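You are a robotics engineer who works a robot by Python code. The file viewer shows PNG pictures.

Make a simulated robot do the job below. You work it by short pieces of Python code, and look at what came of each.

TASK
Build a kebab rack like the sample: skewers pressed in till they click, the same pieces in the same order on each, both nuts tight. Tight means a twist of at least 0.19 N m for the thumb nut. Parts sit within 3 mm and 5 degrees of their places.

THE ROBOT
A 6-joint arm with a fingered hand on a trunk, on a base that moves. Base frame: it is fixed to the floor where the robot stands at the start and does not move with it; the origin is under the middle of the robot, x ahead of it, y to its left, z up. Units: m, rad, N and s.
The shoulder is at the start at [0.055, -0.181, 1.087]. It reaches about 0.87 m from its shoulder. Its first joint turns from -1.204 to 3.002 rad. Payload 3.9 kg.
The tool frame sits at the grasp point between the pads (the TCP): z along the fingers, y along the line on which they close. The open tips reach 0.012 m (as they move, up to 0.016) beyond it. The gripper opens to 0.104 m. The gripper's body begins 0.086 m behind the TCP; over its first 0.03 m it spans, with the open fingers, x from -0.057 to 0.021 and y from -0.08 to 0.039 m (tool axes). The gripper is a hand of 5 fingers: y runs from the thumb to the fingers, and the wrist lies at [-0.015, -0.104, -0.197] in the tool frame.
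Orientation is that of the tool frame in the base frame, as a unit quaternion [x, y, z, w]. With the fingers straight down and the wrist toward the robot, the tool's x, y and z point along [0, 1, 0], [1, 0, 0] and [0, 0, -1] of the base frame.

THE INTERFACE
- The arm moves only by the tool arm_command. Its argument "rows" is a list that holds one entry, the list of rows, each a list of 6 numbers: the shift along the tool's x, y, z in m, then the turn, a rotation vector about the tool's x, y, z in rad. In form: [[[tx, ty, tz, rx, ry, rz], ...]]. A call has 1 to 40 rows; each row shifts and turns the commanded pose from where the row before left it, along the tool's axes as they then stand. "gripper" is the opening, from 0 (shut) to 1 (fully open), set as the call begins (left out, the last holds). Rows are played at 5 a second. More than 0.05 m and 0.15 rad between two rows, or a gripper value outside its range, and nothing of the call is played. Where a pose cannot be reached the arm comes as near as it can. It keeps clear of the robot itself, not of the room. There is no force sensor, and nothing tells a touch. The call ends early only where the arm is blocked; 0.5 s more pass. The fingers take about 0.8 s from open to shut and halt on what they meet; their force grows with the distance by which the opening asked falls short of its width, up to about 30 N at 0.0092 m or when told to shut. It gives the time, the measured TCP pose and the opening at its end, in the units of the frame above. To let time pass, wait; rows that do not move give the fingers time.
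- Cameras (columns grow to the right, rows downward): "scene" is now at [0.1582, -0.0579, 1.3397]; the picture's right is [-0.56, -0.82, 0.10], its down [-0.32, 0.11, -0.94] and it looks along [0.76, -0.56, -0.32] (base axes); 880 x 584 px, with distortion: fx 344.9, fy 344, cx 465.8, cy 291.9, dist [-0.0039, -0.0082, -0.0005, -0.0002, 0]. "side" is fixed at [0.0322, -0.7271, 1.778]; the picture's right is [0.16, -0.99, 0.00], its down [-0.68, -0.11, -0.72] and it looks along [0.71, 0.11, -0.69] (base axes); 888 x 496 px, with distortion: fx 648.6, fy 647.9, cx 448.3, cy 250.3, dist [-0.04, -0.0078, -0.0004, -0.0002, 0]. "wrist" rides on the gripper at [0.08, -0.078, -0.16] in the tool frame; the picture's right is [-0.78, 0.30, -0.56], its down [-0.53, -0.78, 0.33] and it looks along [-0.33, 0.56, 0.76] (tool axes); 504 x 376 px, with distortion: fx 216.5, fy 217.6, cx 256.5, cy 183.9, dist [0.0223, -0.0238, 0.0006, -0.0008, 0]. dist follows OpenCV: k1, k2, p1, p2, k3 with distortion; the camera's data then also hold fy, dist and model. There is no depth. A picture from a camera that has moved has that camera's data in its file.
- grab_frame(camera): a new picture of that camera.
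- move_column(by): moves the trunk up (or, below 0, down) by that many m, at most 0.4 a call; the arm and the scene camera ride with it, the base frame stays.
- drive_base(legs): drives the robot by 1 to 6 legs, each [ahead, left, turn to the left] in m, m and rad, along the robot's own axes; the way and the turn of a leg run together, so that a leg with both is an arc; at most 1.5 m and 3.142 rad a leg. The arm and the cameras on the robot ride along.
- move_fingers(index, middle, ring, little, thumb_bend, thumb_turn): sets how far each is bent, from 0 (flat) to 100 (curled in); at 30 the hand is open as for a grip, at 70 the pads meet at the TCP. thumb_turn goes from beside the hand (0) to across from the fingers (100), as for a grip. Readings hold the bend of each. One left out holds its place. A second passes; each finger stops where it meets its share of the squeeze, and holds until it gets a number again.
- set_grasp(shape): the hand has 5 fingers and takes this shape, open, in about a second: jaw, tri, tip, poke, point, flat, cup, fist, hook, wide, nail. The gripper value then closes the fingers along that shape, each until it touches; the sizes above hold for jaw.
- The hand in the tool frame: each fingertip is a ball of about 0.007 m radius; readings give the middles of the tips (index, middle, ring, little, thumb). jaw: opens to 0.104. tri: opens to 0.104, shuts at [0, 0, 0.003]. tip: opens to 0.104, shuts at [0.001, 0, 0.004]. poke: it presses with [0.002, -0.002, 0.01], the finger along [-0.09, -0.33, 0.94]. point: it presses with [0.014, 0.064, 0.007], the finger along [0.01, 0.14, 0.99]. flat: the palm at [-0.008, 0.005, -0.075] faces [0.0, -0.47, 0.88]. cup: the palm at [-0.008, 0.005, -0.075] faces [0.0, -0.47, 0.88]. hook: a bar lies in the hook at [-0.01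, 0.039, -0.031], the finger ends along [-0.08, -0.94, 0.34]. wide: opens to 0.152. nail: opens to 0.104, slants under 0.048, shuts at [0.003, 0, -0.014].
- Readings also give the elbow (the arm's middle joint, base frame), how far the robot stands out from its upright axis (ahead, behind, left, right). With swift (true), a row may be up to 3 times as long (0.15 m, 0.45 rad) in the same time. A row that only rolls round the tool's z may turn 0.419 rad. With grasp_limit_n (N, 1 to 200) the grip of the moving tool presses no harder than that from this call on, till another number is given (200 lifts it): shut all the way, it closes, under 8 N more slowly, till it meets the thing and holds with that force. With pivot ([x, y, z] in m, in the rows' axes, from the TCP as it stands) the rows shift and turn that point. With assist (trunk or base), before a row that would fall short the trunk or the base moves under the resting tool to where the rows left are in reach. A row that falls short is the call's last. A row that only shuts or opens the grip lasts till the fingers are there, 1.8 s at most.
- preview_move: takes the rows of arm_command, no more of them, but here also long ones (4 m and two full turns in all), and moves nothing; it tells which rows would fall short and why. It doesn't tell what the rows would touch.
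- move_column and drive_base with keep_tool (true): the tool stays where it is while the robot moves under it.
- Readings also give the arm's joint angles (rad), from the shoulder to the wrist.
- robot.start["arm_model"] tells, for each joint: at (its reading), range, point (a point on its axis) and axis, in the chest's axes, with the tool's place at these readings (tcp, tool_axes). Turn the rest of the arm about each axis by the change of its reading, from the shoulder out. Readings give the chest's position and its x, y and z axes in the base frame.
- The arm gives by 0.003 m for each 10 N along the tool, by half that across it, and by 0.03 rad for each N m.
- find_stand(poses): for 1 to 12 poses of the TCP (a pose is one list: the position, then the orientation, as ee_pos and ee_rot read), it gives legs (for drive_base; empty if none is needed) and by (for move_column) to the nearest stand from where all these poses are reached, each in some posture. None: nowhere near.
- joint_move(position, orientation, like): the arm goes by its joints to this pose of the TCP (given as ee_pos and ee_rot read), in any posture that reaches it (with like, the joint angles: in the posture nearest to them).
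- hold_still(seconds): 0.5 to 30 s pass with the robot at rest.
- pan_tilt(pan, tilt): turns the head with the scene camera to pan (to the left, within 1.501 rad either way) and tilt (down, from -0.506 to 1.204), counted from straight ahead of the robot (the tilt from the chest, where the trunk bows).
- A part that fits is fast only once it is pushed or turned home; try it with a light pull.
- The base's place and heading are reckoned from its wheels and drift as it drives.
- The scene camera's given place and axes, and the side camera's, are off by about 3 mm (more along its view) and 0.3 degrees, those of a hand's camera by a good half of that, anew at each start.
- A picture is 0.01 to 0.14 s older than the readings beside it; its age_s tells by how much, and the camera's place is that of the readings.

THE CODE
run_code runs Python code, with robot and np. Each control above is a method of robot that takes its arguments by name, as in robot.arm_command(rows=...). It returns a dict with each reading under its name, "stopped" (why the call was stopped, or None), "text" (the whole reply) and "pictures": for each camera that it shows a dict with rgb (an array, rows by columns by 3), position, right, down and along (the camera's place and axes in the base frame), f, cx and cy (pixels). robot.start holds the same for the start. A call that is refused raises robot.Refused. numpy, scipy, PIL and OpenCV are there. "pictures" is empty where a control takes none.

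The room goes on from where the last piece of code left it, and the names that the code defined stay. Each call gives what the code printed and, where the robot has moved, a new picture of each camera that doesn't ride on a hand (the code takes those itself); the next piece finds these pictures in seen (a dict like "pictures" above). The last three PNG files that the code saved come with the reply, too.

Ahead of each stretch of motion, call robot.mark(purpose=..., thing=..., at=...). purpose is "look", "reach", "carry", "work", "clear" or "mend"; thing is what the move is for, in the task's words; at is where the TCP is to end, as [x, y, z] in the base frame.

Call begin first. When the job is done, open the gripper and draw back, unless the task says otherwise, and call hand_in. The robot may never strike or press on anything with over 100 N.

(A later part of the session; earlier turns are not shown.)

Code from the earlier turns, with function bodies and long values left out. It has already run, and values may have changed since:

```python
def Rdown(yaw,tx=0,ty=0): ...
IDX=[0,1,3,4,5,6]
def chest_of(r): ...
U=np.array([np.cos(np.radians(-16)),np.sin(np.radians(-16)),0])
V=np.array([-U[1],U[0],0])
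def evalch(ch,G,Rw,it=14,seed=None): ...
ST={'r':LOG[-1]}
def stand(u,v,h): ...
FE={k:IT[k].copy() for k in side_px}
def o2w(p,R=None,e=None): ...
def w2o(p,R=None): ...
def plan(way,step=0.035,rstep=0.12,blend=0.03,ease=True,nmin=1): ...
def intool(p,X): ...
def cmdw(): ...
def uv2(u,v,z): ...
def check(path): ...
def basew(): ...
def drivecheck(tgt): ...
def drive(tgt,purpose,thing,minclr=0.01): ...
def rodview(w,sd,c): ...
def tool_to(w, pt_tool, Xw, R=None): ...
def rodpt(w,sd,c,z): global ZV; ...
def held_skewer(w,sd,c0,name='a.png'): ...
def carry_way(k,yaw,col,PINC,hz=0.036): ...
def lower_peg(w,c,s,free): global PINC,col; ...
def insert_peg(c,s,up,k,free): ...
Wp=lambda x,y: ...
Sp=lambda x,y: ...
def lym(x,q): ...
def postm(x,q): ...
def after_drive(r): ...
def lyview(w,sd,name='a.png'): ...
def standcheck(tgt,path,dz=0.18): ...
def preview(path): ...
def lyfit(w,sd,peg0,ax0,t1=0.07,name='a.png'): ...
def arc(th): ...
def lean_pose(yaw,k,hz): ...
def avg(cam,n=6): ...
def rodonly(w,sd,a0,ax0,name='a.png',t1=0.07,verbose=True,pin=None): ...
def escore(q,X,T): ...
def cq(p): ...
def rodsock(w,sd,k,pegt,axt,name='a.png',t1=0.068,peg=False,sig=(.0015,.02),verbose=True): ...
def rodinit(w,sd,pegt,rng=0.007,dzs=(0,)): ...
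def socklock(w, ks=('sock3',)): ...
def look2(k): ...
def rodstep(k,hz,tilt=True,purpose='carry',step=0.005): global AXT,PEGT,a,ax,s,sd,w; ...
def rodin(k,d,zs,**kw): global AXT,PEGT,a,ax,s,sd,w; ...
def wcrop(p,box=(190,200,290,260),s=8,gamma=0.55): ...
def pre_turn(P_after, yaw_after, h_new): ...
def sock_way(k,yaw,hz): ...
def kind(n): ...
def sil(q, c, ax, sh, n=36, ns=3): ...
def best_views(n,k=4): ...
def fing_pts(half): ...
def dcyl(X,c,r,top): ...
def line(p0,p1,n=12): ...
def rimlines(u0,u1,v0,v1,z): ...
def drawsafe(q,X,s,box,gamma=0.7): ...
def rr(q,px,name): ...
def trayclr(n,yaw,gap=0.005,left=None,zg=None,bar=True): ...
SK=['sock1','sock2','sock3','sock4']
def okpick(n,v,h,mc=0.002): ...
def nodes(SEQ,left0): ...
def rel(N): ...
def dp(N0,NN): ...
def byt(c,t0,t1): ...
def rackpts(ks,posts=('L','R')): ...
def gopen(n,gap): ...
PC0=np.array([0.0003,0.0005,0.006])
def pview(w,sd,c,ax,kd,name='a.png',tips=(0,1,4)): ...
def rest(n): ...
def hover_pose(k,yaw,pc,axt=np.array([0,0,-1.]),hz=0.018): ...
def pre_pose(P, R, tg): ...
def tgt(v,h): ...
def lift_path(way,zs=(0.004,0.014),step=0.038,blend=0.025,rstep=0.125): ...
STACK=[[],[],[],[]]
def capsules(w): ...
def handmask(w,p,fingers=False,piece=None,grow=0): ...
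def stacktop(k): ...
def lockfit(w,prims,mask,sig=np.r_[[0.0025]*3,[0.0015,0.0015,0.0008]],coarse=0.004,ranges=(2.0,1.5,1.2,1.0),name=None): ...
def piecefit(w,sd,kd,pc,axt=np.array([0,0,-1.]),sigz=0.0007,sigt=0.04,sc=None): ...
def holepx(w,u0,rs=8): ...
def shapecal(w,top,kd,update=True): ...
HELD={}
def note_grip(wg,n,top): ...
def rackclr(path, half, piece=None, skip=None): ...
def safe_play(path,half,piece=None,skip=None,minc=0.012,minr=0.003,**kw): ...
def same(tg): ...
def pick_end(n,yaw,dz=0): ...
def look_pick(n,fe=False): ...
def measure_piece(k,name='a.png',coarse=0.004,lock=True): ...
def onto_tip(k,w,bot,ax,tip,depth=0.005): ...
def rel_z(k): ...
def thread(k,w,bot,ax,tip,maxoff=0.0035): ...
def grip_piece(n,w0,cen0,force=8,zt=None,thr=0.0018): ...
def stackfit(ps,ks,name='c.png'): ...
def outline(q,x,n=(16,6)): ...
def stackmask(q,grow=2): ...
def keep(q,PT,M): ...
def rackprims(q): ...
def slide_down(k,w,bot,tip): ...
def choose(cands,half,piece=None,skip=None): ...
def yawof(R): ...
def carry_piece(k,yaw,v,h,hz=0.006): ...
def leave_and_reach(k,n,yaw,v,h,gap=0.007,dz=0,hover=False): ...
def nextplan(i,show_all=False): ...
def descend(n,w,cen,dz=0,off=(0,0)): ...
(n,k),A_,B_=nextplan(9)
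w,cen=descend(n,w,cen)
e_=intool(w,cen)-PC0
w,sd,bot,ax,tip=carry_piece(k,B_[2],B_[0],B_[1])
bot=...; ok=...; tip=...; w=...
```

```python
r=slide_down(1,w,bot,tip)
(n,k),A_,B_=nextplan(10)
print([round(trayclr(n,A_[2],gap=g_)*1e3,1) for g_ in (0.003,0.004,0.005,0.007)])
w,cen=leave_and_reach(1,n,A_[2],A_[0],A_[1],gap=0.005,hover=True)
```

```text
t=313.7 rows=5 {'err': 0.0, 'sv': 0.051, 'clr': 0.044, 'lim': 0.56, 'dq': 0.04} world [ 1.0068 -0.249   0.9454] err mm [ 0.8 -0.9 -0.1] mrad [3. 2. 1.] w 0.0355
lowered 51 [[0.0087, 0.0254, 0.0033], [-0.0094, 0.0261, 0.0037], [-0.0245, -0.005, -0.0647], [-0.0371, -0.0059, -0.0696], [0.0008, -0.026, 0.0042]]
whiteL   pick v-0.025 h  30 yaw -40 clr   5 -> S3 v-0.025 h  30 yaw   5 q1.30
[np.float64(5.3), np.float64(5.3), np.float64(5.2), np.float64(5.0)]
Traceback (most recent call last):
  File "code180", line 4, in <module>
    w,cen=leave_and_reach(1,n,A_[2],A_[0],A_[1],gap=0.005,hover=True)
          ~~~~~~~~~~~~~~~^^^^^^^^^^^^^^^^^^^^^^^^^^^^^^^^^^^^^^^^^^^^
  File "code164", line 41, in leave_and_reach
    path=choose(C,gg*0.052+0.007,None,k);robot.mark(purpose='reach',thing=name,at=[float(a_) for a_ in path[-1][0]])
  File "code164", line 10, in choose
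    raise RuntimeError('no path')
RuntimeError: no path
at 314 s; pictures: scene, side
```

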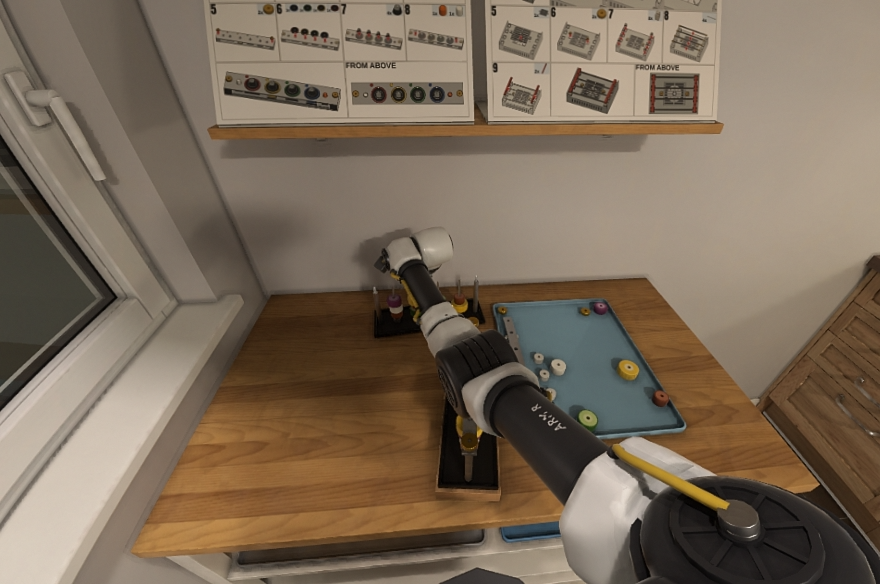

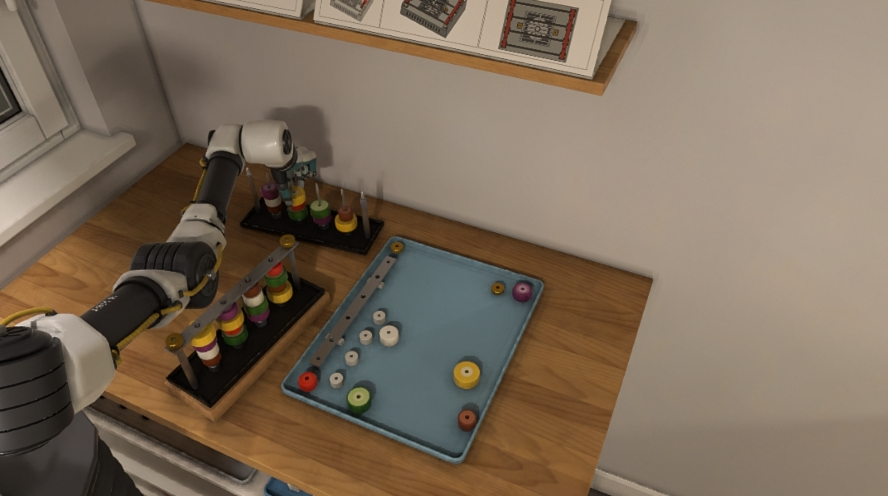

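```python
cp,cR=cmdw();pe,Rg=pick_end(n,A_[2]);up=np.r_[cp[:2],1.014];y0=yawof(cR);yaw=A_[2]
ap=[(pe+[0,0,0.05],Rg),(pe+[0,0,0.02],Rg)]
for u in(0.97,1.0,1.03):
    for f in(0.1,0.3,0.5,0.7):
        p=[w2o(cp,cR)]+plan([w2o(*a_) for a_ in [(up,cR),(uv2(u,-0.155,1.014),Rdown(y0+(yaw-y0)*f))]+ap],step=0.04,blend=0.025,rstep=0.125)
        print(u,f,len(p),check(p))
print(STACK,HELD['stacked'])
```

```text
0.97 0.1 16 {'err': 0.0073, 'sv': 0.0, 'clr': 0.031, 'lim': 0.5, 'dq': 0.46}
0.97 0.3 16 {'err': 0.003, 'sv': 0.0, 'clr': 0.029, 'lim': 0.5, 'dq': 0.42}
0.97 0.5 16 {'err': 0.0017, 'sv': 0.001, 'clr': 0.026, 'lim': 0.45, 'dq': 0.46}
0.97 0.7 16 {'err': 0.0015, 'sv': 0.001, 'clr': 0.022, 'lim': 0.4, 'dq': 0.41}
1.0 0.1 16 {'err': 0.0119, 'sv': 0.001, 'clr': 0.039, 'lim': 0.5, 'dq': 0.62}
1.0 0.3 16 {'err': 0.0058, 'sv': 0.003, 'clr': 0.036, 'lim': 0.51, 'dq': 0.48}
1.0 0.5 16 {'err': 0.0058, 'sv': 0.002, 'clr': 0.034, 'lim': 0.49, 'dq': 0.43}
1.0 0.7 16 {'err': 0.0058, 'sv': 0.008, 'clr': 0.03, 'lim': 0.44, 'dq': 0.38}
1.03 0.1 16 {'err': 0.0136, 'sv': 0.012, 'clr': 0.044, 'lim': 0.52, 'dq': 0.36}
1.03 0.3 16 {'err': 0.0136, 'sv': 0.002, 'clr': 0.044, 'lim': 0.52, 'dq': 0.46}
1.03 0.5 16 {'err': 0.0136, 'sv': 0.008, 'clr': 0.043, 'lim': 0.51, 'dq': 0.4}
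1.03 0.7 16 {'err': 0.0136, 'sv': 0.011, 'clr': 0.041, 'lim': 0.47, 'dq': 0.37}
[['brown', 'white', 'purple'], ['green', 'red', 'yellow'], ['purple', 'green'], ['yellow', 'brown']] yellowF
at 314 s; pictures: none, as the robot has not moved
```

```python
def detail(path):
    ch=chest_of(ST['r']);G=np.array([a for a,b in path]);Rw=np.array([b for a,b in path])
    Q,e,sv,c,m,pw=evalch(ch,G,Rw,25,np.array(ST['r']['joint angles'])[IDX])
    for (p,R),q_,e_,s_ in zip(path,Q,e,sv):
        P,Rr=o2w(p,R);print(np.round([P@U,P@V,P[2]],3),round(yawof(Rr)),np.round(q_,2),round(e_*1e3,1),round(s_,3))
p=[w2o(cp,cR)]+plan([w2o(*a_) for a_ in [(up,cR),(uv2(0.97,-0.155,1.014),Rdown(y0+(yaw-y0)*0.5))]+ap],step=0.04,blend=0.025,rstep=0.125)
detail(p)
print([(y_,round(trayclr(n,y_,gap=0.005)*1e3,1)) for y_ in range(-90,91,10)])
print(FE[n]@U,FE[n]@V)
```

```text
[1.035 0.039 0.946] 5 [ 1.02  0.16  0.7   0.06 -1.06  0.04] 0.0 0.051
[1.035 0.039 0.962] 5 [ 1.03  0.16  0.74  0.07 -1.11  0.04] 0.0 0.054
[1.035 0.038 0.995] 5 [ 1.05  0.17  0.81  0.07 -1.2   0.04] 0.0 0.06
[1.029 0.019 1.013] 3 [ 1.01  0.2   0.94  0.07 -1.3   0.07] 0.0 0.071
[ 1.017 -0.016  1.014] -1 [ 0.92  0.25  1.11  0.08 -1.38  0.13] 0.0 0.085
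[ 1.005 -0.052  1.014] -5 [ 0.83  0.31  1.25  0.1  -1.44  0.2 ] 0.0 0.092
[ 0.993 -0.087  1.014] -10 [ 0.75  0.38  1.36  0.13 -1.49  0.28] 0.0 0.094
[ 0.981 -0.123  1.014] -14 [ 0.68  0.46  1.46  0.18 -1.53  0.36] 0.0 0.09
[ 0.966 -0.156  1.01 ] -18 [ 0.58  0.55  1.56  0.22 -1.55  0.46] 0.0 0.083
[ 0.943 -0.182  0.997] -22 [ 0.45  0.63  1.67  0.26 -1.56  0.59] 0.0 0.074
[ 0.919 -0.206  0.982] -26 [ 0.3   0.73  1.77  0.31 -1.54  0.75] 0.0 0.064
[ 0.894 -0.231  0.967] -30 [ 0.13  0.85  1.86  0.36 -1.5   0.94] 0.0 0.051
[ 0.87  -0.255  0.951] -35 [-0.08  1.01  1.94  0.42 -1.41  1.18] 0.0 0.035
[ 0.848 -0.278  0.934] -39 [-0.46  1.39  2.01  0.51 -1.18  1.64] 1.7 0.004
[ 0.838 -0.287  0.915] -40 [-0.49  1.34  1.99  0.45 -1.17  1.66] 1.5 0.001
[ 0.838 -0.287  0.901] -40 [-0.36  1.13  1.96  0.38 -1.25  1.47] 0.0 0.024
[(-90, np.float64(-6.6)), (-80, np.float64(-8.3)), (-70, np.float64(-7.2)), (-60, np.float64(-4.0)), (-50, np.float64(-0.0)), (-40, np.float64(5.2)), (-30, np.float64(10.2)), (-20, np.float64(10.4)), (-10, np.float64(5.3)), (0, np.float64(0.5)), (10, np.float64(-2.4)), (20, np.float64(-3.0)), (30, np.float64(-1.8)), (40, np.float64(-2.3)), (50, np.float64(-3.0)), (60, np.float64(-1.9)), (70, np.float64(-5.8)), (80, np.float64(-8.4)), (90, np.float64(-8.0))]
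0.8389913085061983 -0.2867037472724222
at 314 s; pictures: none, as the robot has not moved
```

```python
for v_ in(-0.0217,-0.05,0.0):
  for h_ in(15,20,25,30):
    tg=stand(0.253,v_,h_);o=[]
    for y_ in(-45,-40,-30,-20):
        pe,Rg=pick_end(n,y_);c_=standcheck(tg,[(pe+[0,0,z_],Rg) for z_ in(0,0.02,0.05)]);o.append((y_,c_['sv'],c_['clr']))
    o2=[]
    for y_ in(0,5,10,15):
        c_=standcheck(tg,[(np.r_[FE['sock3'][:2],z_],Rdown(y_)) for z_ in(0.943,0.98,1.015)]);o2.append((y_,c_['sv'],c_['clr']))
    print(v_,h_,o,o2)
C=[]
for y_ in(-45,-40):
  pe,Rg=pick_end(n,y_)
  for u2,v2,z2 in[(0.90,-0.27,0.915),(0.90,-0.287,0.91),(0.88,-0.28,0.905),(0.92,-0.26,0.92)]:
    p=[w2o(cp,cR)]+plan([w2o(*a_) for a_ in [(up,cR),(uv2(0.97,-0.155,1.014),Rdown(y0+(y_-y0)*0.5)),(uv2(u2,v2,z2),Rg),(pe+[0,0,0.02],Rg)]],step=0.04,blend=0.025,rstep=0.125)
    print(y_,u2,v2,z2,len(p),check(p))
```

```text
-0.0217 15 [(-45, 0.088, 0.036), (-40, 0.086, 0.036), (-30, 0.081, 0.036), (-20, 0.078, 0.036)] [(0, 0.014, 0.014), (5, 0.032, 0.073), (10, 0.031, 0.066), (15, 0.03, 0.063)]
-0.0217 20 [(-45, 0.073, 0.036), (-40, 0.071, 0.036), (-30, 0.065, 0.036), (-20, 0.06, 0.036)] [(0, 0.015, 0.071), (5, 0.008, 0.065), (10, 0.0, 0.06), (15, 0.012, 0.055)]
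-0.0217 25 [(-45, 0.053, 0.036), (-40, 0.049, 0.036), (-30, 0.039, 0.036), (-20, 0.026, 0.036)] [(0, 0.038, 0.064), (5, 0.034, 0.067), (10, 0.029, 0.063), (15, 0.019, 0.058)]
-0.0217 30 [(-45, 0.001, 0.036), (-40, 0.026, 0.036), (-30, 0.006, 0.036), (-20, 0.001, 0.036)] [(0, 0.058, 0.038), (5, 0.055, 0.044), (10, 0.051, 0.051), (15, 0.046, 0.057)]
-0.05 15 [(-45, 0.093, 0.036), (-40, 0.09, 0.036), (-30, 0.086, 0.036), (-20, 0.082, 0.036)] [(0, 0.036, 0.072), (5, 0.035, 0.073), (10, 0.035, 0.072), (15, 0.034, 0.068)]
-0.05 20 [(-45, 0.08, 0.036), (-40, 0.077, 0.036), (-30, 0.072, 0.036), (-20, 0.067, 0.036)] [(0, 0.005, 0.072), (5, 0.004, 0.067), (10, 0.017, 0.003), (15, 0.025, 0.06)]
-0.05 25 [(-45, 0.063, 0.036), (-40, 0.059, 0.036), (-30, 0.052, 0.036), (-20, 0.044, 0.036)] [(0, 0.025, 0.072), (5, 0.02, 0.069), (10, 0.01, 0.064), (15, 0.023, 0.058)]
-0.05 30 [(-45, 0.037, 0.036), (-40, 0.03, 0.036), (-30, 0.001, 0.036), (-20, 0.004, 0.036)] [(0, 0.051, 0.049), (5, 0.049, 0.053), (10, 0.045, 0.058), (15, 0.04, 0.061)]
0.0 15 [(-45, 0.085, 0.036), (-40, 0.082, 0.036), (-30, 0.078, 0.036), (-20, 0.074, 0.036)] [(0, 0.015, 0.015), (5, 0.029, 0.068), (10, 0.003, 0.059), (15, 0.027, 0.059)]
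0.0 20 [(-45, 0.068, 0.036), (-40, 0.065, 0.036), (-30, 0.059, 0.036), (-20, 0.054, 0.036)] [(0, 0.001, 0.069), (5, 0.023, 0.062), (10, 0.013, 0.059), (15, 0.015, 0.054)]
0.0 25 [(-45, 0.044, 0.036), (-40, 0.039, 0.036), (-30, 0.023, 0.036), (-20, 0.012, 0.036)] [(0, 0.044, 0.053), (5, 0.041, 0.059), (10, 0.035, 0.062), (15, 0.027, 0.057)]
0.0 30 [(-45, 0.001, 0.036), (-40, 0.01, 0.036), (-30, 0.007, 0.036), (-20, 0.005, 0.036)] [(0, 0.061, 0.03), (5, 0.059, 0.036), (10, 0.055, 0.042), (15, 0.05, 0.05)]
-45 0.9 -0.27 0.915 16 {'err': 0.0, 'sv': 0.033, 'clr': 0.025, 'lim': 0.45, 'dq': 0.17}
-45 0.9 -0.287 0.91 16 {'err': 0.0, 'sv': 0.033, 'clr': 0.025, 'lim': 0.45, 'dq': 0.17}
-45 0.88 -0.28 0.905 16 {'err': 0.0, 'sv': 0.033, 'clr': 0.025, 'lim': 0.45, 'dq': 0.17}
-45 0.92 -0.26 0.92 16 {'err': 0.0, 'sv': 0.033, 'clr': 0.025, 'lim': 0.45, 'dq': 0.19}
-40 0.9 -0.27 0.915 16 {'err': 0.0, 'sv': 0.024, 'clr': 0.026, 'lim': 0.46, 'dq': 0.19}
-40 0.9 -0.287 0.91 16 {'err': 0.0, 'sv': 0.024, 'clr': 0.026, 'lim': 0.47, 'dq': 0.18}
-40 0.88 -0.28 0.905 16 {'err': 0.0, 'sv': 0.024, 'clr': 0.026, 'lim': 0.46, 'dq': 0.18}
-40 0.92 -0.26 0.92 16 {'err': 0.0, 'sv': 0.024, 'clr': 0.026, 'lim': 0.47, 'dq': 0.2}
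at 314 s; pictures: none, as the robot has not moved
```

```python
A_=np.array([-0.0217,25,-32]);B_=np.array([-0.0217,25,3])
tg=tgt(A_[0],A_[1]);pe,Rg=pick_end(n,A_[2]);print(trayclr(n,A_[2],gap=0.006),standcheck(tg,[(pe+[0,0,z_],Rg) for z_ in(0,0.02,0.055)]))
w,cen=leave_and_reach(1,n,A_[2],A_[0],A_[1],gap=0.006)
```

```text
0.009203367862892773 {'err': 0.0, 'sv': 0.037, 'clr': 0.036, 'lim': 0.52}
rack gap 0.0143 t=315.7 rows=5 {'err': 0.0, 'sv': 0.051, 'clr': 0.044, 'lim': 0.56, 'dq': 0.07} world [ 1.0058 -0.2485  1.0145] err mm [-0.2 -0.4  0.5] mrad [1. 0. 1.] w 0.0514
shot 325: n=6 med=0.08 sn [-0.8 -0.6 -0.  -0.   0.   0.1] ep [-1.7  2.4 -5.9] out []
t=317.1 drive [ 0.004 -0.002 -0.087] clr 0.058 base u,v,h 0.255 -0.0215 25.29 tcp [ 0.9937 -0.3127  1.013 ]
rack gap 0.0193 t=320.5 rows=12 {'err': 0.0, 'sv': 0.047, 'clr': 0.036, 'lim': 0.49, 'dq': 0.18} world [ 0.727  -0.5061  0.88  ] err mm [ 0.1  0.8 -1.4] mrad [ 3. -1. -1.] w 0.0451
shot 326: n=5 med=0.19 sn [-1.2 -2.   2.   1.4 -0.6  0.2] ep [-1.7  2.4 -5.9] out ['cup2']
piece in tool [ 0.5 -1.3  5.7] vs map [-0.4  0.1  0. ]
at 321 s; pictures: scene, side, a.png
```

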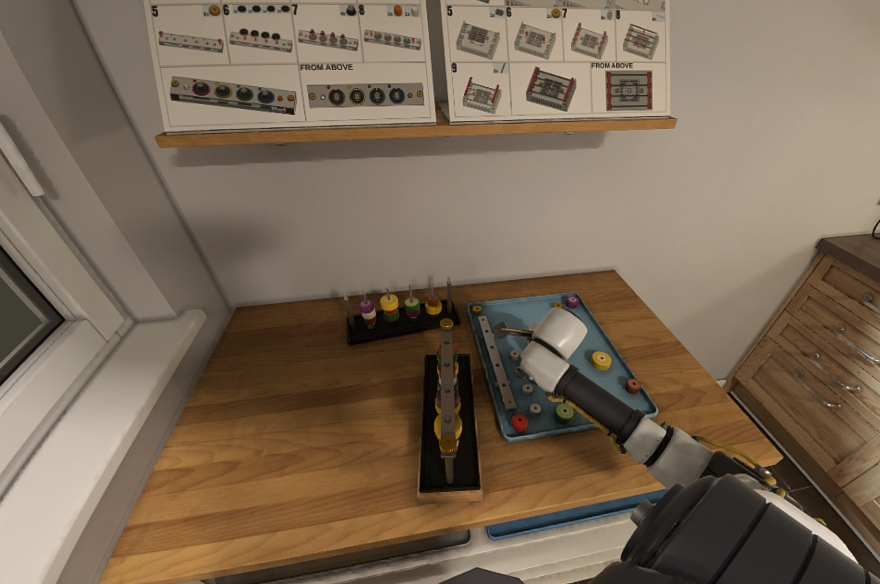

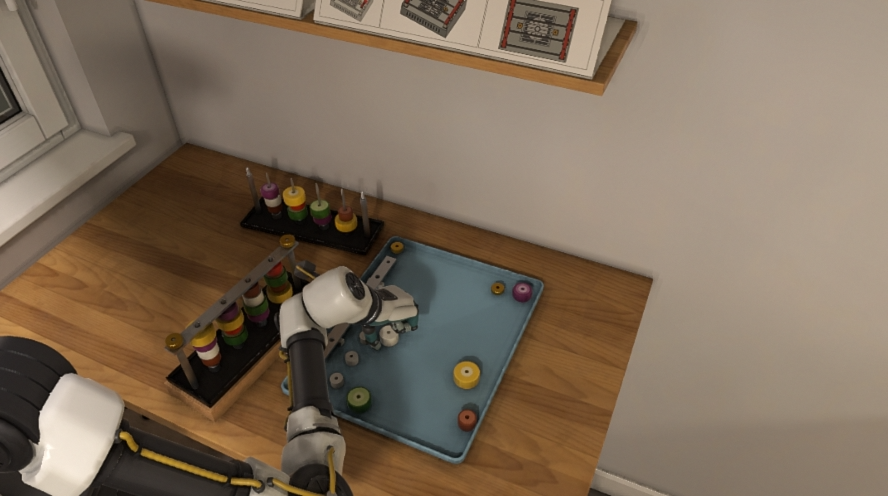

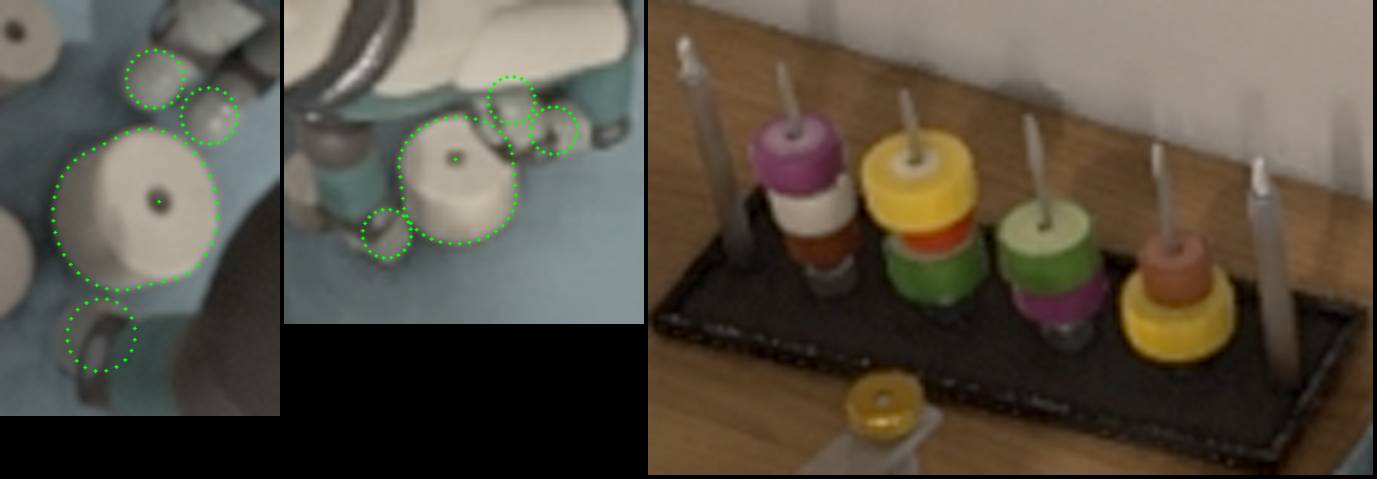

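```python
r=grip_piece(n,w,cen,thr=0.002)
w,sd,bot,ax,tip=carry_piece(k,B_[2],B_[0],B_[1]);ok=False
if np.linalg.norm(HELD['du'])<1.3: ok,w,bot,tip=thread(k,w,bot,ax,tip)
print(ok)
```

```text
t 322.0 w 0.0268 [60.0, 61.0, 98.0, 99.0, 60.0, 100.0] [[0.0093, 0.0184, 0.004], [-0.0089, 0.0199, 0.0033], [-0.0247, -0.0067, -0.0599], [-0.036, -0.0071, -0.0667], [0.0001, -0.0225, 0.0036]]
grip: top in tool [-0.2 -0.8 -3.9] moved [-0.5 -0.5  0. ]
z before/after -4.0 -3.9 top [-0.1 -0.8 -3.9] width 0.0268
rack gap 0.0099 t=325.9 rows=15 {'err': 0.0, 'sv': 0.046, 'clr': 0.04, 'lim': 0.44, 'dq': 0.19} world [ 0.9993 -0.3034  1.0025] err mm [ 0.5  1.9 -2. ] mrad [3. 4. 3.] w 0.0268
width 0.0268 0.0268
lock [-2.2 -1.3  0.7 -0.6 -0.1  0.2] n 86 mad 0.34
bottom hole - tip [ 1.42 -1.06  5.24] axis [-0.001 -0.002  1.   ] | hole px moved [ 0.34 -0.11] | side: left,up [0.5 0.5] lower by -0.33
t=327.0 rows=4 {'err': 0.0, 'sv': 0.053, 'clr': 0.068, 'lim': 0.56, 'dq': 0.01} world [ 0.9985 -0.3019  0.994 ] err mm [ 1.   1.8 -0.2] mrad [5. 2. 3.] w 0.027
lock [-2.  -0.1  2.5  1.  -1.7  0.1] n 96 mad 0.29
bottom hole - tip [ 0.63  0.23 -3.1 ] axis [-0.    -0.003  1.   ] | hole px moved [ 0.07 -0.54] | side: left,up [ 0.8 -0.5] lower by -0.05
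threaded dz lag -0.2
True
at 327 s; pictures: scene, side, a.png
```

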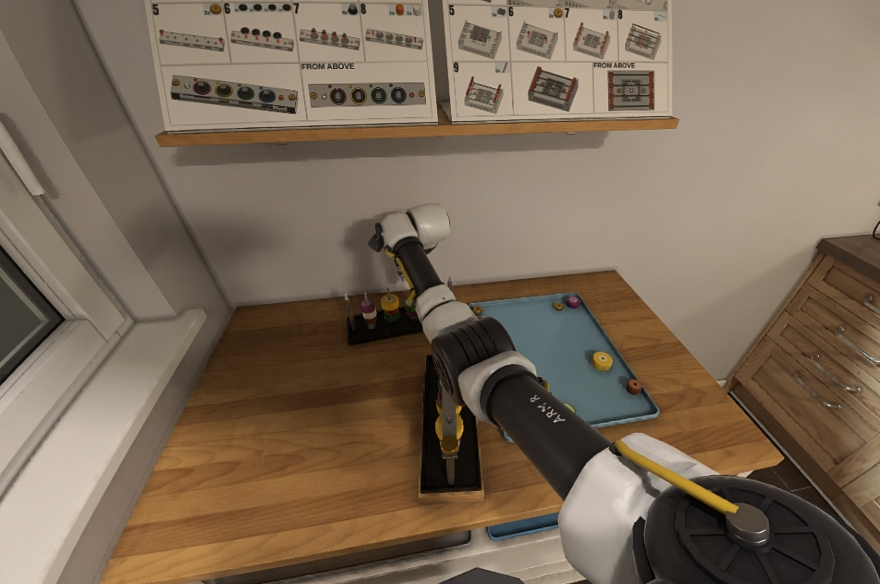

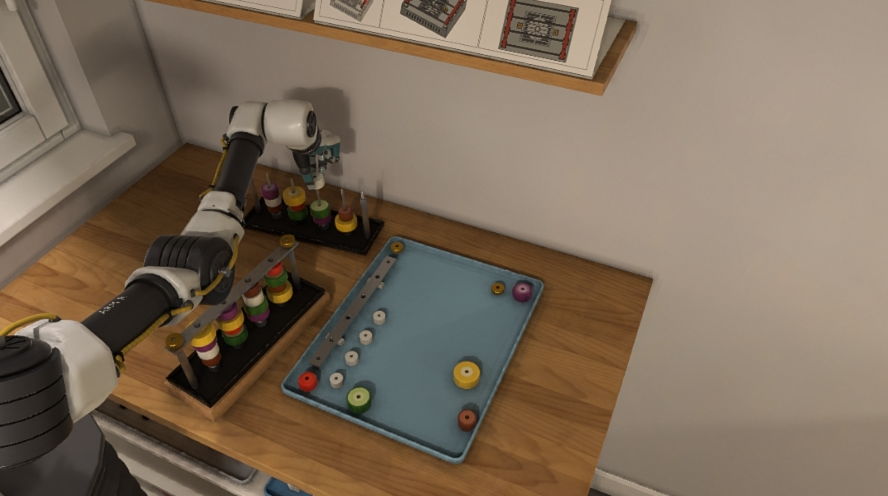

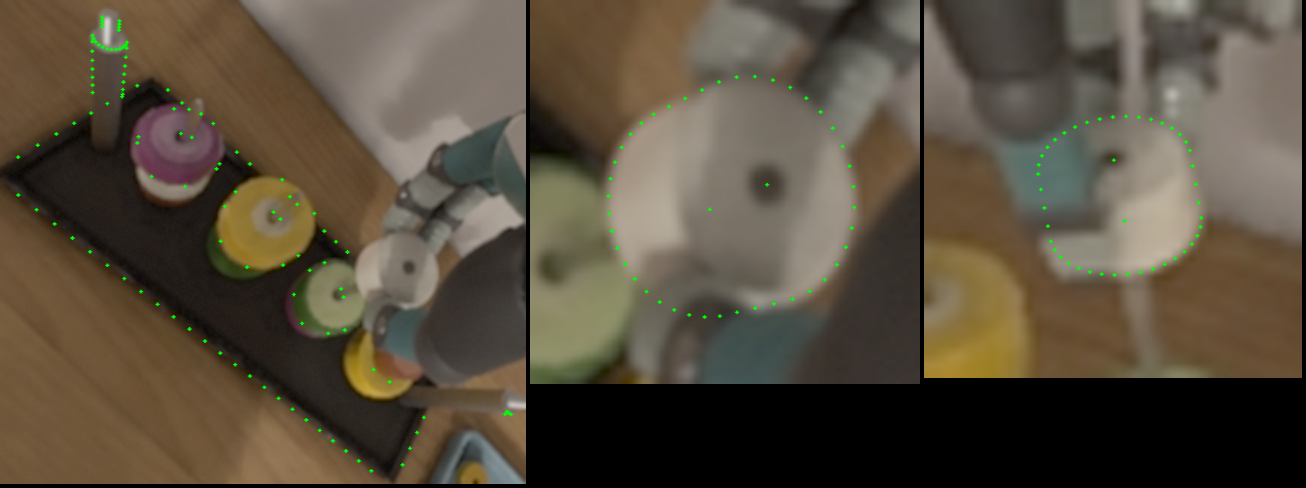

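```python
r=slide_down(2,w,bot,tip)
(n,k),A_,B_=nextplan(11,True)
print([(y_,round(trayclr(n,y_,gap=0.005)*1e3,1)) for y_ in range(-90,91,10)])
def standq(n,A_,k,B_):
    pe,Rg=pick_end(n,A_[2]);print('pick',standcheck(tgt(A_[0],A_[1]),[(pe+[0,0,z_],Rg) for z_ in(0,0.02,0.055)]),'place',standcheck(tgt(B_[0],B_[1]),[(np.r_[FE[SK[k]][:2],z_],Rdown(B_[2])) for z_ in(0.943,0.98,1.015)]))
standq(n,A_,k,B_)
```

```text
t=328.5 rows=5 {'err': 0.0, 'sv': 0.042, 'clr': 0.06, 'lim': 0.56, 'dq': 0.05} world [ 0.997  -0.303   0.9438] err mm [-0.1  0.8  1.2] mrad [3. 4. 3.] w 0.0269
lowered 52 [[0.0089, 0.0196, 0.0035], [-0.0089, 0.0199, 0.0033], [-0.0252, -0.004, -0.065], [-0.0362, -0.0066, -0.07], [0.0008, -0.0216, 0.0033]]
greenN   pick v-0.000 h   0 yaw -70 clr   5 -> S4 v 0.025 h  30 yaw  10 q1.23
yellowN  pick v 0.050 h  -5 yaw -25 clr  30 -> S1 v 0.050 h  35 yaw  25 q1.29
brownR   pick v 0.025 h -10 yaw -10 clr   3 -> S3 v-0.025 h  35 yaw  20 q1.32
redN     pick v-0.075 h  20 yaw  35 clr   0 -> S4 v-0.100 h  40 yaw  10 q1.62
purpleF  pick v-0.100 h  40 yaw -50 clr   0 -> S2 v-0.100 h  40 yaw   5 q1.29
[(-90, np.float64(14.7)), (-80, np.float64(9.3)), (-70, np.float64(4.5)), (-60, np.float64(0.8)), (-50, np.float64(-1.9)), (-40, np.float64(-4.5)), (-30, np.float64(-6.3)), (-20, np.float64(-7.2)), (-10, np.float64(-7.1)), (0, np.float64(-6.0)), (10, np.float64(-4.1)), (20, np.float64(-1.3)), (30, np.float64(1.4)), (40, np.float64(2.4)), (50, np.float64(3.7)), (60, np.float64(3.5)), (70, np.float64(2.4)), (80, np.float64(4.1)), (90, np.float64(7.6))]
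pick {'err': 0.0, 'sv': 0.089, 'clr': 0.036, 'lim': 0.28} place {'err': 0.0, 'sv': 0.054, 'clr': 0.05, 'lim': 0.67}
at 328 s; pictures: scene, side
```

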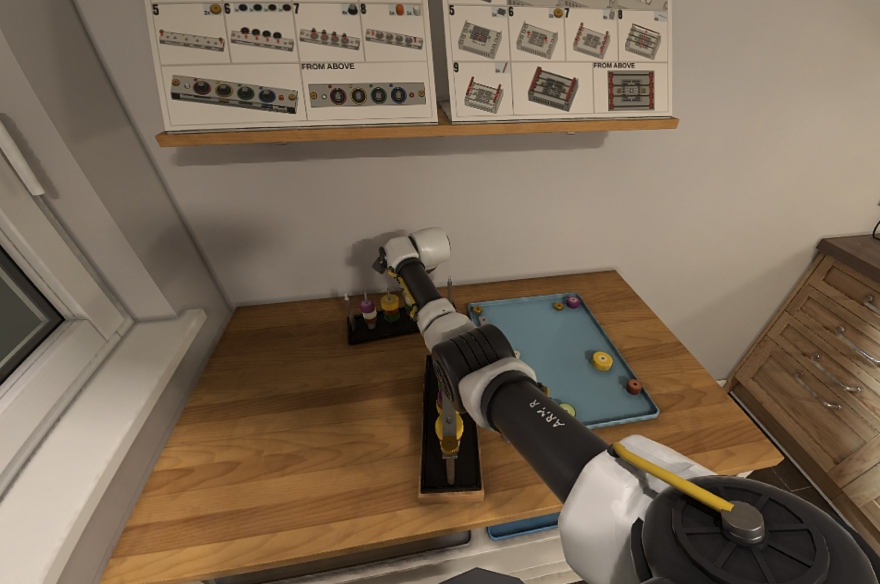

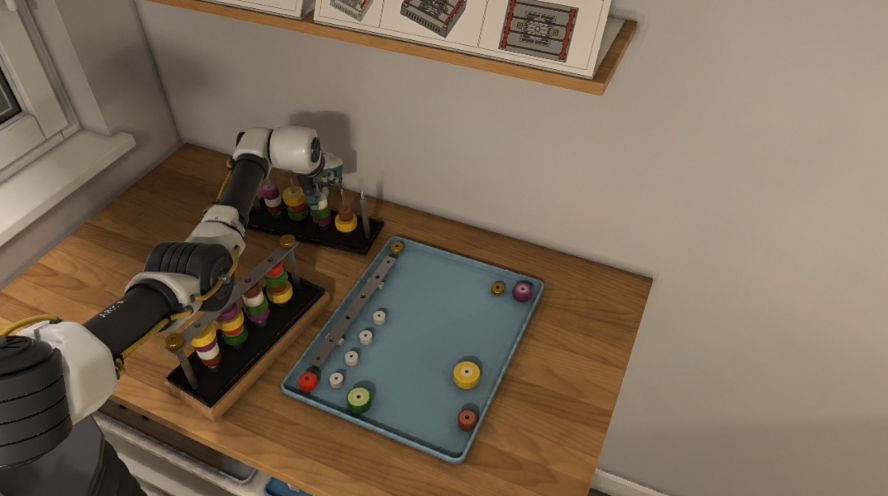

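```python
A_=np.array([0.0,0,-76]);standq(n,A_,k,B_);print(trayclr(n,A_[2],gap=0.006))
w,cen=leave_and_reach(2,n,A_[2],A_[0],A_[1],gap=0.006)
```

```text
pick {'err': 0.0, 'sv': 0.093, 'clr': 0.036, 'lim': 0.26} place {'err': 0.0, 'sv': 0.054, 'clr': 0.05, 'lim': 0.67}
0.006829018242575237
rack gap 0.0126 t=330.6 rows=5 {'err': 0.0, 'sv': 0.042, 'clr': 0.06, 'lim': 0.56, 'dq': 0.07} world [ 0.998  -0.3048  1.0142] err mm [ 0.9 -1.   0.2] mrad [5. 2. 3.] w 0.0404
shot 333: n=7 med=0.11 sn [-0.1 -1.  -0.   0.   0.   0.1] ep [-1.9  2.7  0.8] out []
t=332.6 drive [ 0.006  0.021 -0.441] clr 0.069 base u,v,h 0.258 -0.0009 -0.06 tcp [ 0.8403 -0.5861  1.0139]
rack gap 0.2058 t=335.2 rows=11 {'err': 0.0, 'sv': 0.072, 'clr': 0.036, 'lim': 0.31, 'dq': 0.21} world [ 0.5863 -0.4873  0.8826] err mm [-3.3 -0.1  1.2] mrad [2. 2. 1.] w 0.0486
shot 334: n=4 med=0.14 sn [-1.2 -1.4  0.5  0.5 -0.2  1. ] ep [-1.9  2.7  0.8] out ['cup1']
piece in tool [ 2.9 -0.6  7.2] vs map [0.1 0.3 0. ]
at 335 s; pictures: scene, side, a.png
```

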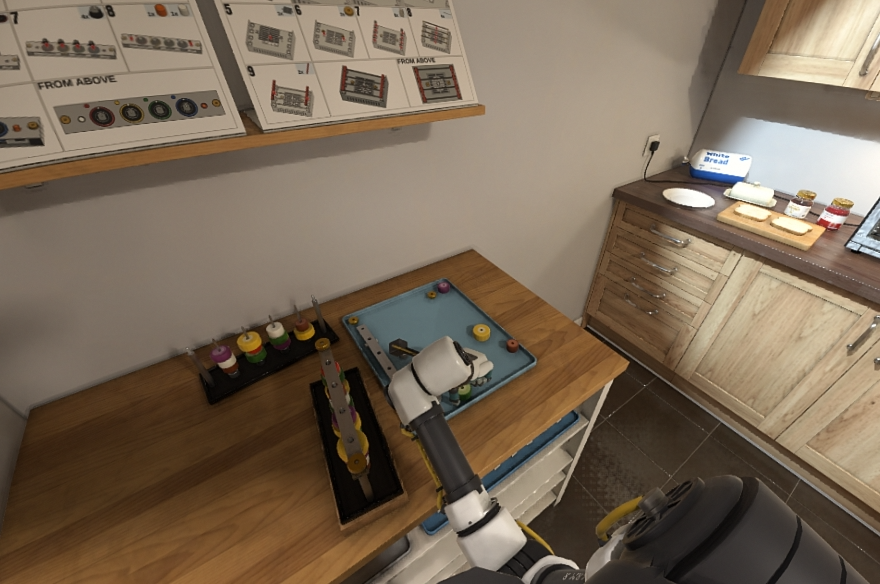

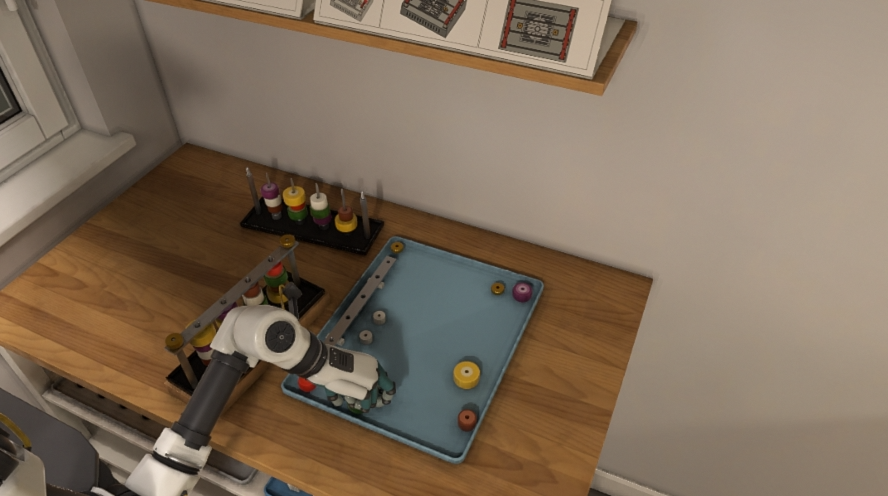

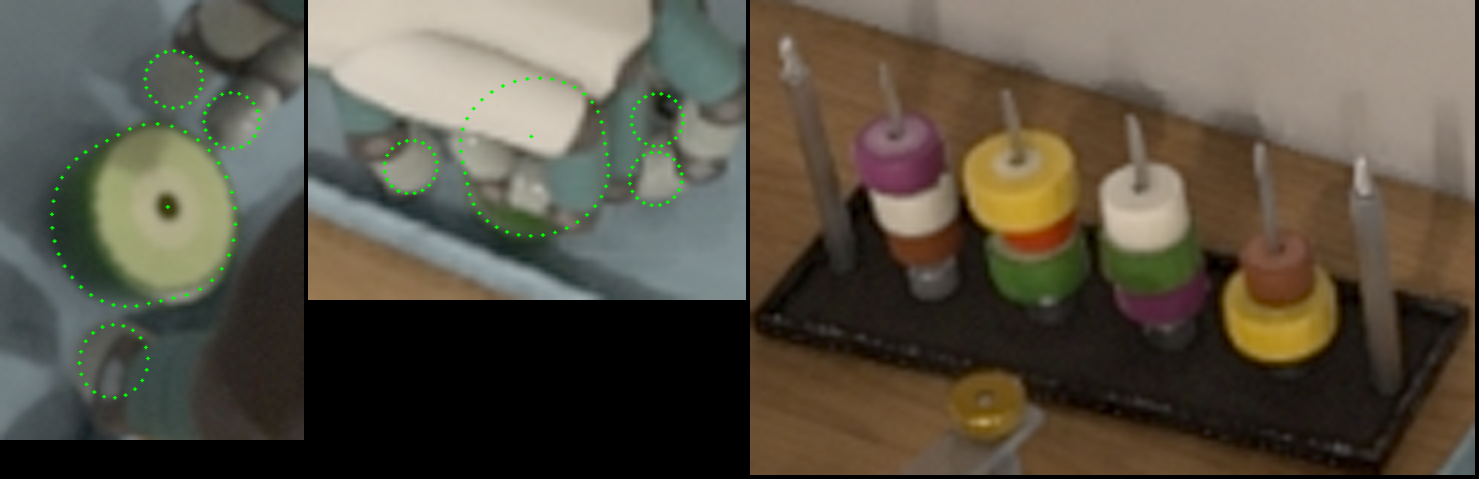

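```python
r=grip_piece(n,w,cen,thr=0.0018)
w,sd,bot,ax,tip=carry_piece(k,B_[2],B_[0],B_[1]);ok=False
if np.linalg.norm(HELD['du'])<1.3: ok,w,bot,tip=thread(k,w,bot,ax,tip)
print(ok)
```

```text
t=337.3 rows=5 {'err': 0.0, 'sv': 0.099, 'clr': 0.036, 'lim': 0.36, 'dq': 0.02} world [ 0.5908 -0.4884  0.8816] err mm [-1.4 -1.8  0.2] mrad [2. 2. 1.] w 0.0312
grip: top in tool [-2.3 -0.5 -2.3] moved [ 0.3 -1.4  0. ]
z before/after -2.5 -2.3 top [-2.2 -0.5 -2.4] width 0.0312
rack gap 0.3464 t=340.8 rows=13 {'err': 0.0, 'sv': 0.058, 'clr': 0.04, 'lim': 0.27, 'dq': 0.18} world [ 0.7304 -0.7103  1.0169] err mm [ 1.8  0.  -1.1] mrad [1. 3. 1.] w 0.0312
shot 337: n=5 med=0.14 sn [-0.6 -0.1 -0.  -0.   0.   0.1] ep [-1.3  1.4 -5.9] out ['cup4']
t=342.8 drive [0.005 0.026 0.525] clr 0.054 base u,v,h 0.2586 0.0255 29.24 tcp [ 0.9892 -0.3675  1.0184]
width 0.0312 0.0312
lock [-1.2 -1.4 -0.6 -0.6  0.3  0.1] n 100 mad 0.4
bottom hole - tip [ -0.88 -10.09  19.58] axis [0.001 0.002 1.   ] | hole px moved [-0.05  0.02] | side: left,up [0.  0.9] lower by -0.31
t=344.7 rows=5 {'err': 0.0, 'sv': 0.057, 'clr': 0.057, 'lim': 0.69, 'dq': 0.04} world [ 0.9895 -0.3564  1.004 ] err mm [-0.6  1.   0.7] mrad [0. 0. 0.] w 0.0312
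lock [-0.9 -1.7  0.7 -0.5 -1.5  0.1] n 93 mad 0.34
bottom hole - tip [0.46 0.42 4.83] axis [-0.  0.  1.] | hole px moved [-0.06 -0.05] | side: left,up [1.3 0.7] lower by -0.63
t=345.8 rows=4 {'err': 0.0, 'sv': 0.057, 'clr': 0.063, 'lim': 0.72, 'dq': 0.05} world [ 0.9884 -0.3562  0.9945] err mm [-1.1  1.3  1. ] mrad [0. 0. 0.] w 0.0299
lock [ 0.9 -1.6  0.8  0.4 -0.2  0.2] n 93 mad 0.39
bottom hole - tip [ 0.07  0.81 -6.42] axis [0. 0. 1.] | hole px moved [-0.02  0.06] | side: left,up [0.6 0.3] lower by -0.29
threaded dz lag 1.0
True
at 346 s; pictures: scene, side, a.png
```

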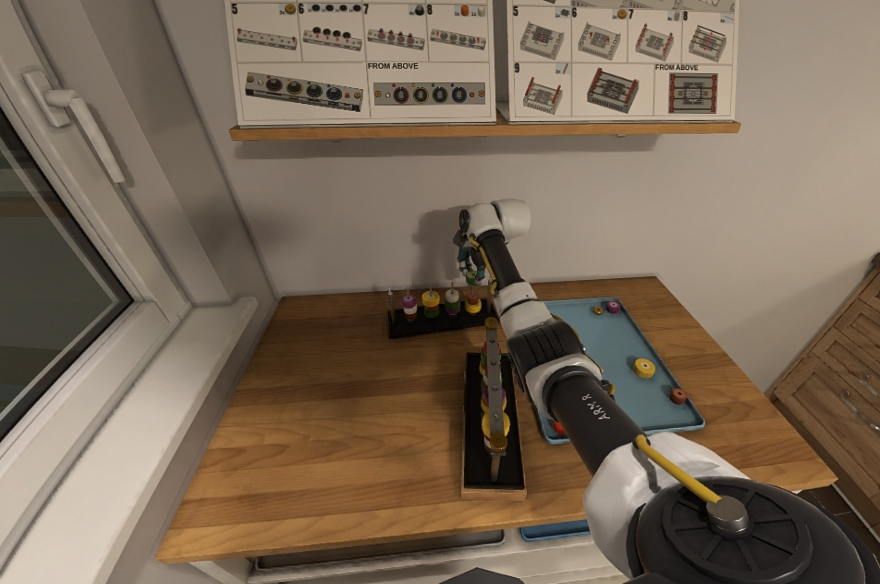

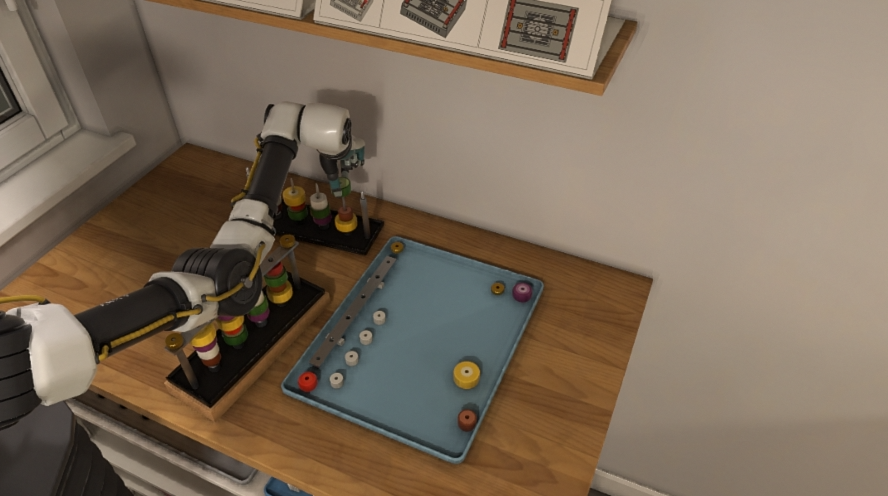

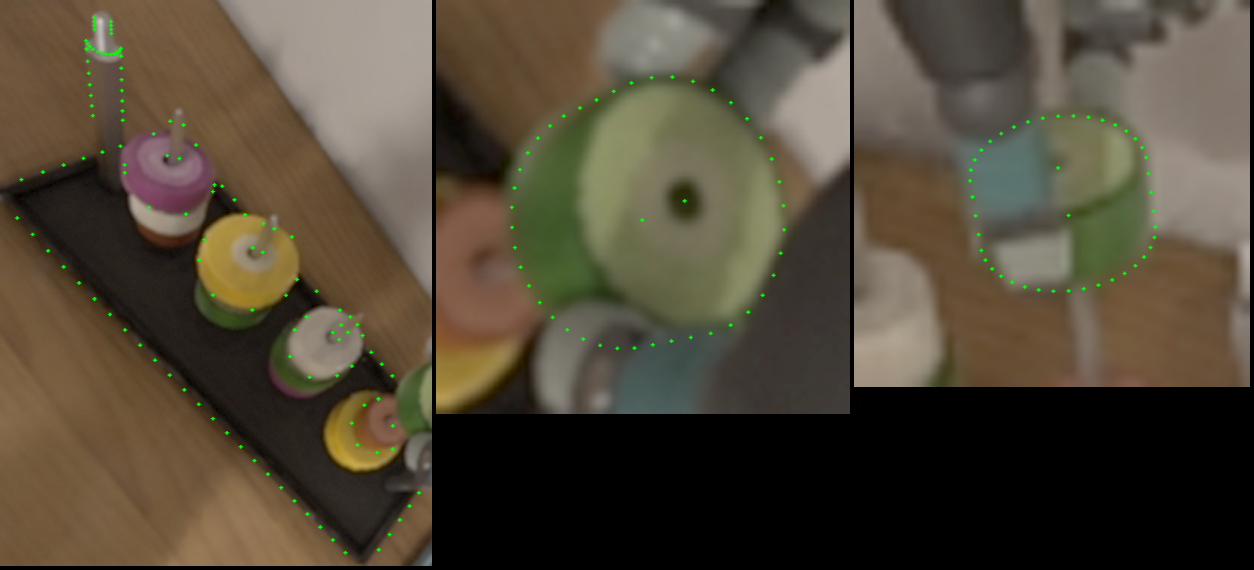

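```python
r=slide_down(3,w,bot,tip)
(n,k),A_,B_=nextplan(12,True);standq(n,A_,k,B_)
w,cen=leave_and_reach(3,n,A_[2],A_[0],A_[1],gap=0.007)
```

```text
t=347.2 rows=5 {'err': 0.0, 'sv': 0.051, 'clr': 0.053, 'lim': 0.75, 'dq': 0.06} world [ 0.9887 -0.3579  0.9452] err mm [-0.7  0.2  0.4] mrad [0. 0. 0.] w 0.0312
lowered 49 [[0.0093, 0.0217, 0.0036], [-0.0088, 0.0246, 0.003], [-0.025, -0.0047, -0.0656], [-0.0372, -0.0063, -0.0705], [-0.0001, -0.0238, 0.0029]]
yellowN  pick v 0.050 h  -5 yaw -25 clr  30 -> S1 v 0.050 h  35 yaw  25 q1.29
brownR   pick v 0.025 h -10 yaw -10 clr   3 -> S3 v-0.025 h  35 yaw  20 q1.32
redN     pick v-0.075 h  20 yaw  35 clr   0 -> S4 v-0.100 h  40 yaw  10 q1.62
purpleF  pick v-0.100 h  40 yaw -50 clr   0 -> S2 v-0.100 h  40 yaw   5 q1.29
pick {'err': 0.0, 'sv': 0.08, 'clr': 0.036, 'lim': 0.73} place {'err': 0.0, 'sv': 0.06, 'clr': 0.03, 'lim': 0.63}
rack gap 0.0084 t=349.2 rows=5 {'err': 0.0, 'sv': 0.051, 'clr': 0.053, 'lim': 0.69, 'dq': 0.06} world [ 0.9879 -0.3599  1.0131] err mm [-1.5 -1.8 -0.9] mrad [0. 0. 0.] w 0.0447
shot 344: n=8 med=0.09 sn [-0.3  0.1  0.  -0.  -0.   0. ] ep [-0.8  2.5  4.3] out []
t=351.4 drive [ 0.003  0.025 -0.598] clr 0.06 base u,v,h 0.2509 0.051 -4.72 tcp [ 0.6892 -0.6908  1.0121]
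rack gap 0.3612 t=353.3 rows=5 {'err': 0.0, 'sv': 0.066, 'clr': 0.036, 'lim': 0.69, 'dq': 0.12} world [ 0.6653 -0.6536  0.882 ] err mm [0.2 0.1 0.8] mrad [1. 3. 1.] w 0.0563
shot 345: n=4 med=0.15 sn [-2.4 -0.9  3.5  0.7 -0.6  0.4] ep [-0.8  2.5  4.3] out []
piece in tool [ 0.3 -2.1  8.1] vs map [ 0.2 -0.2  0. ]
at 353 s; pictures: scene, side, a.png
```

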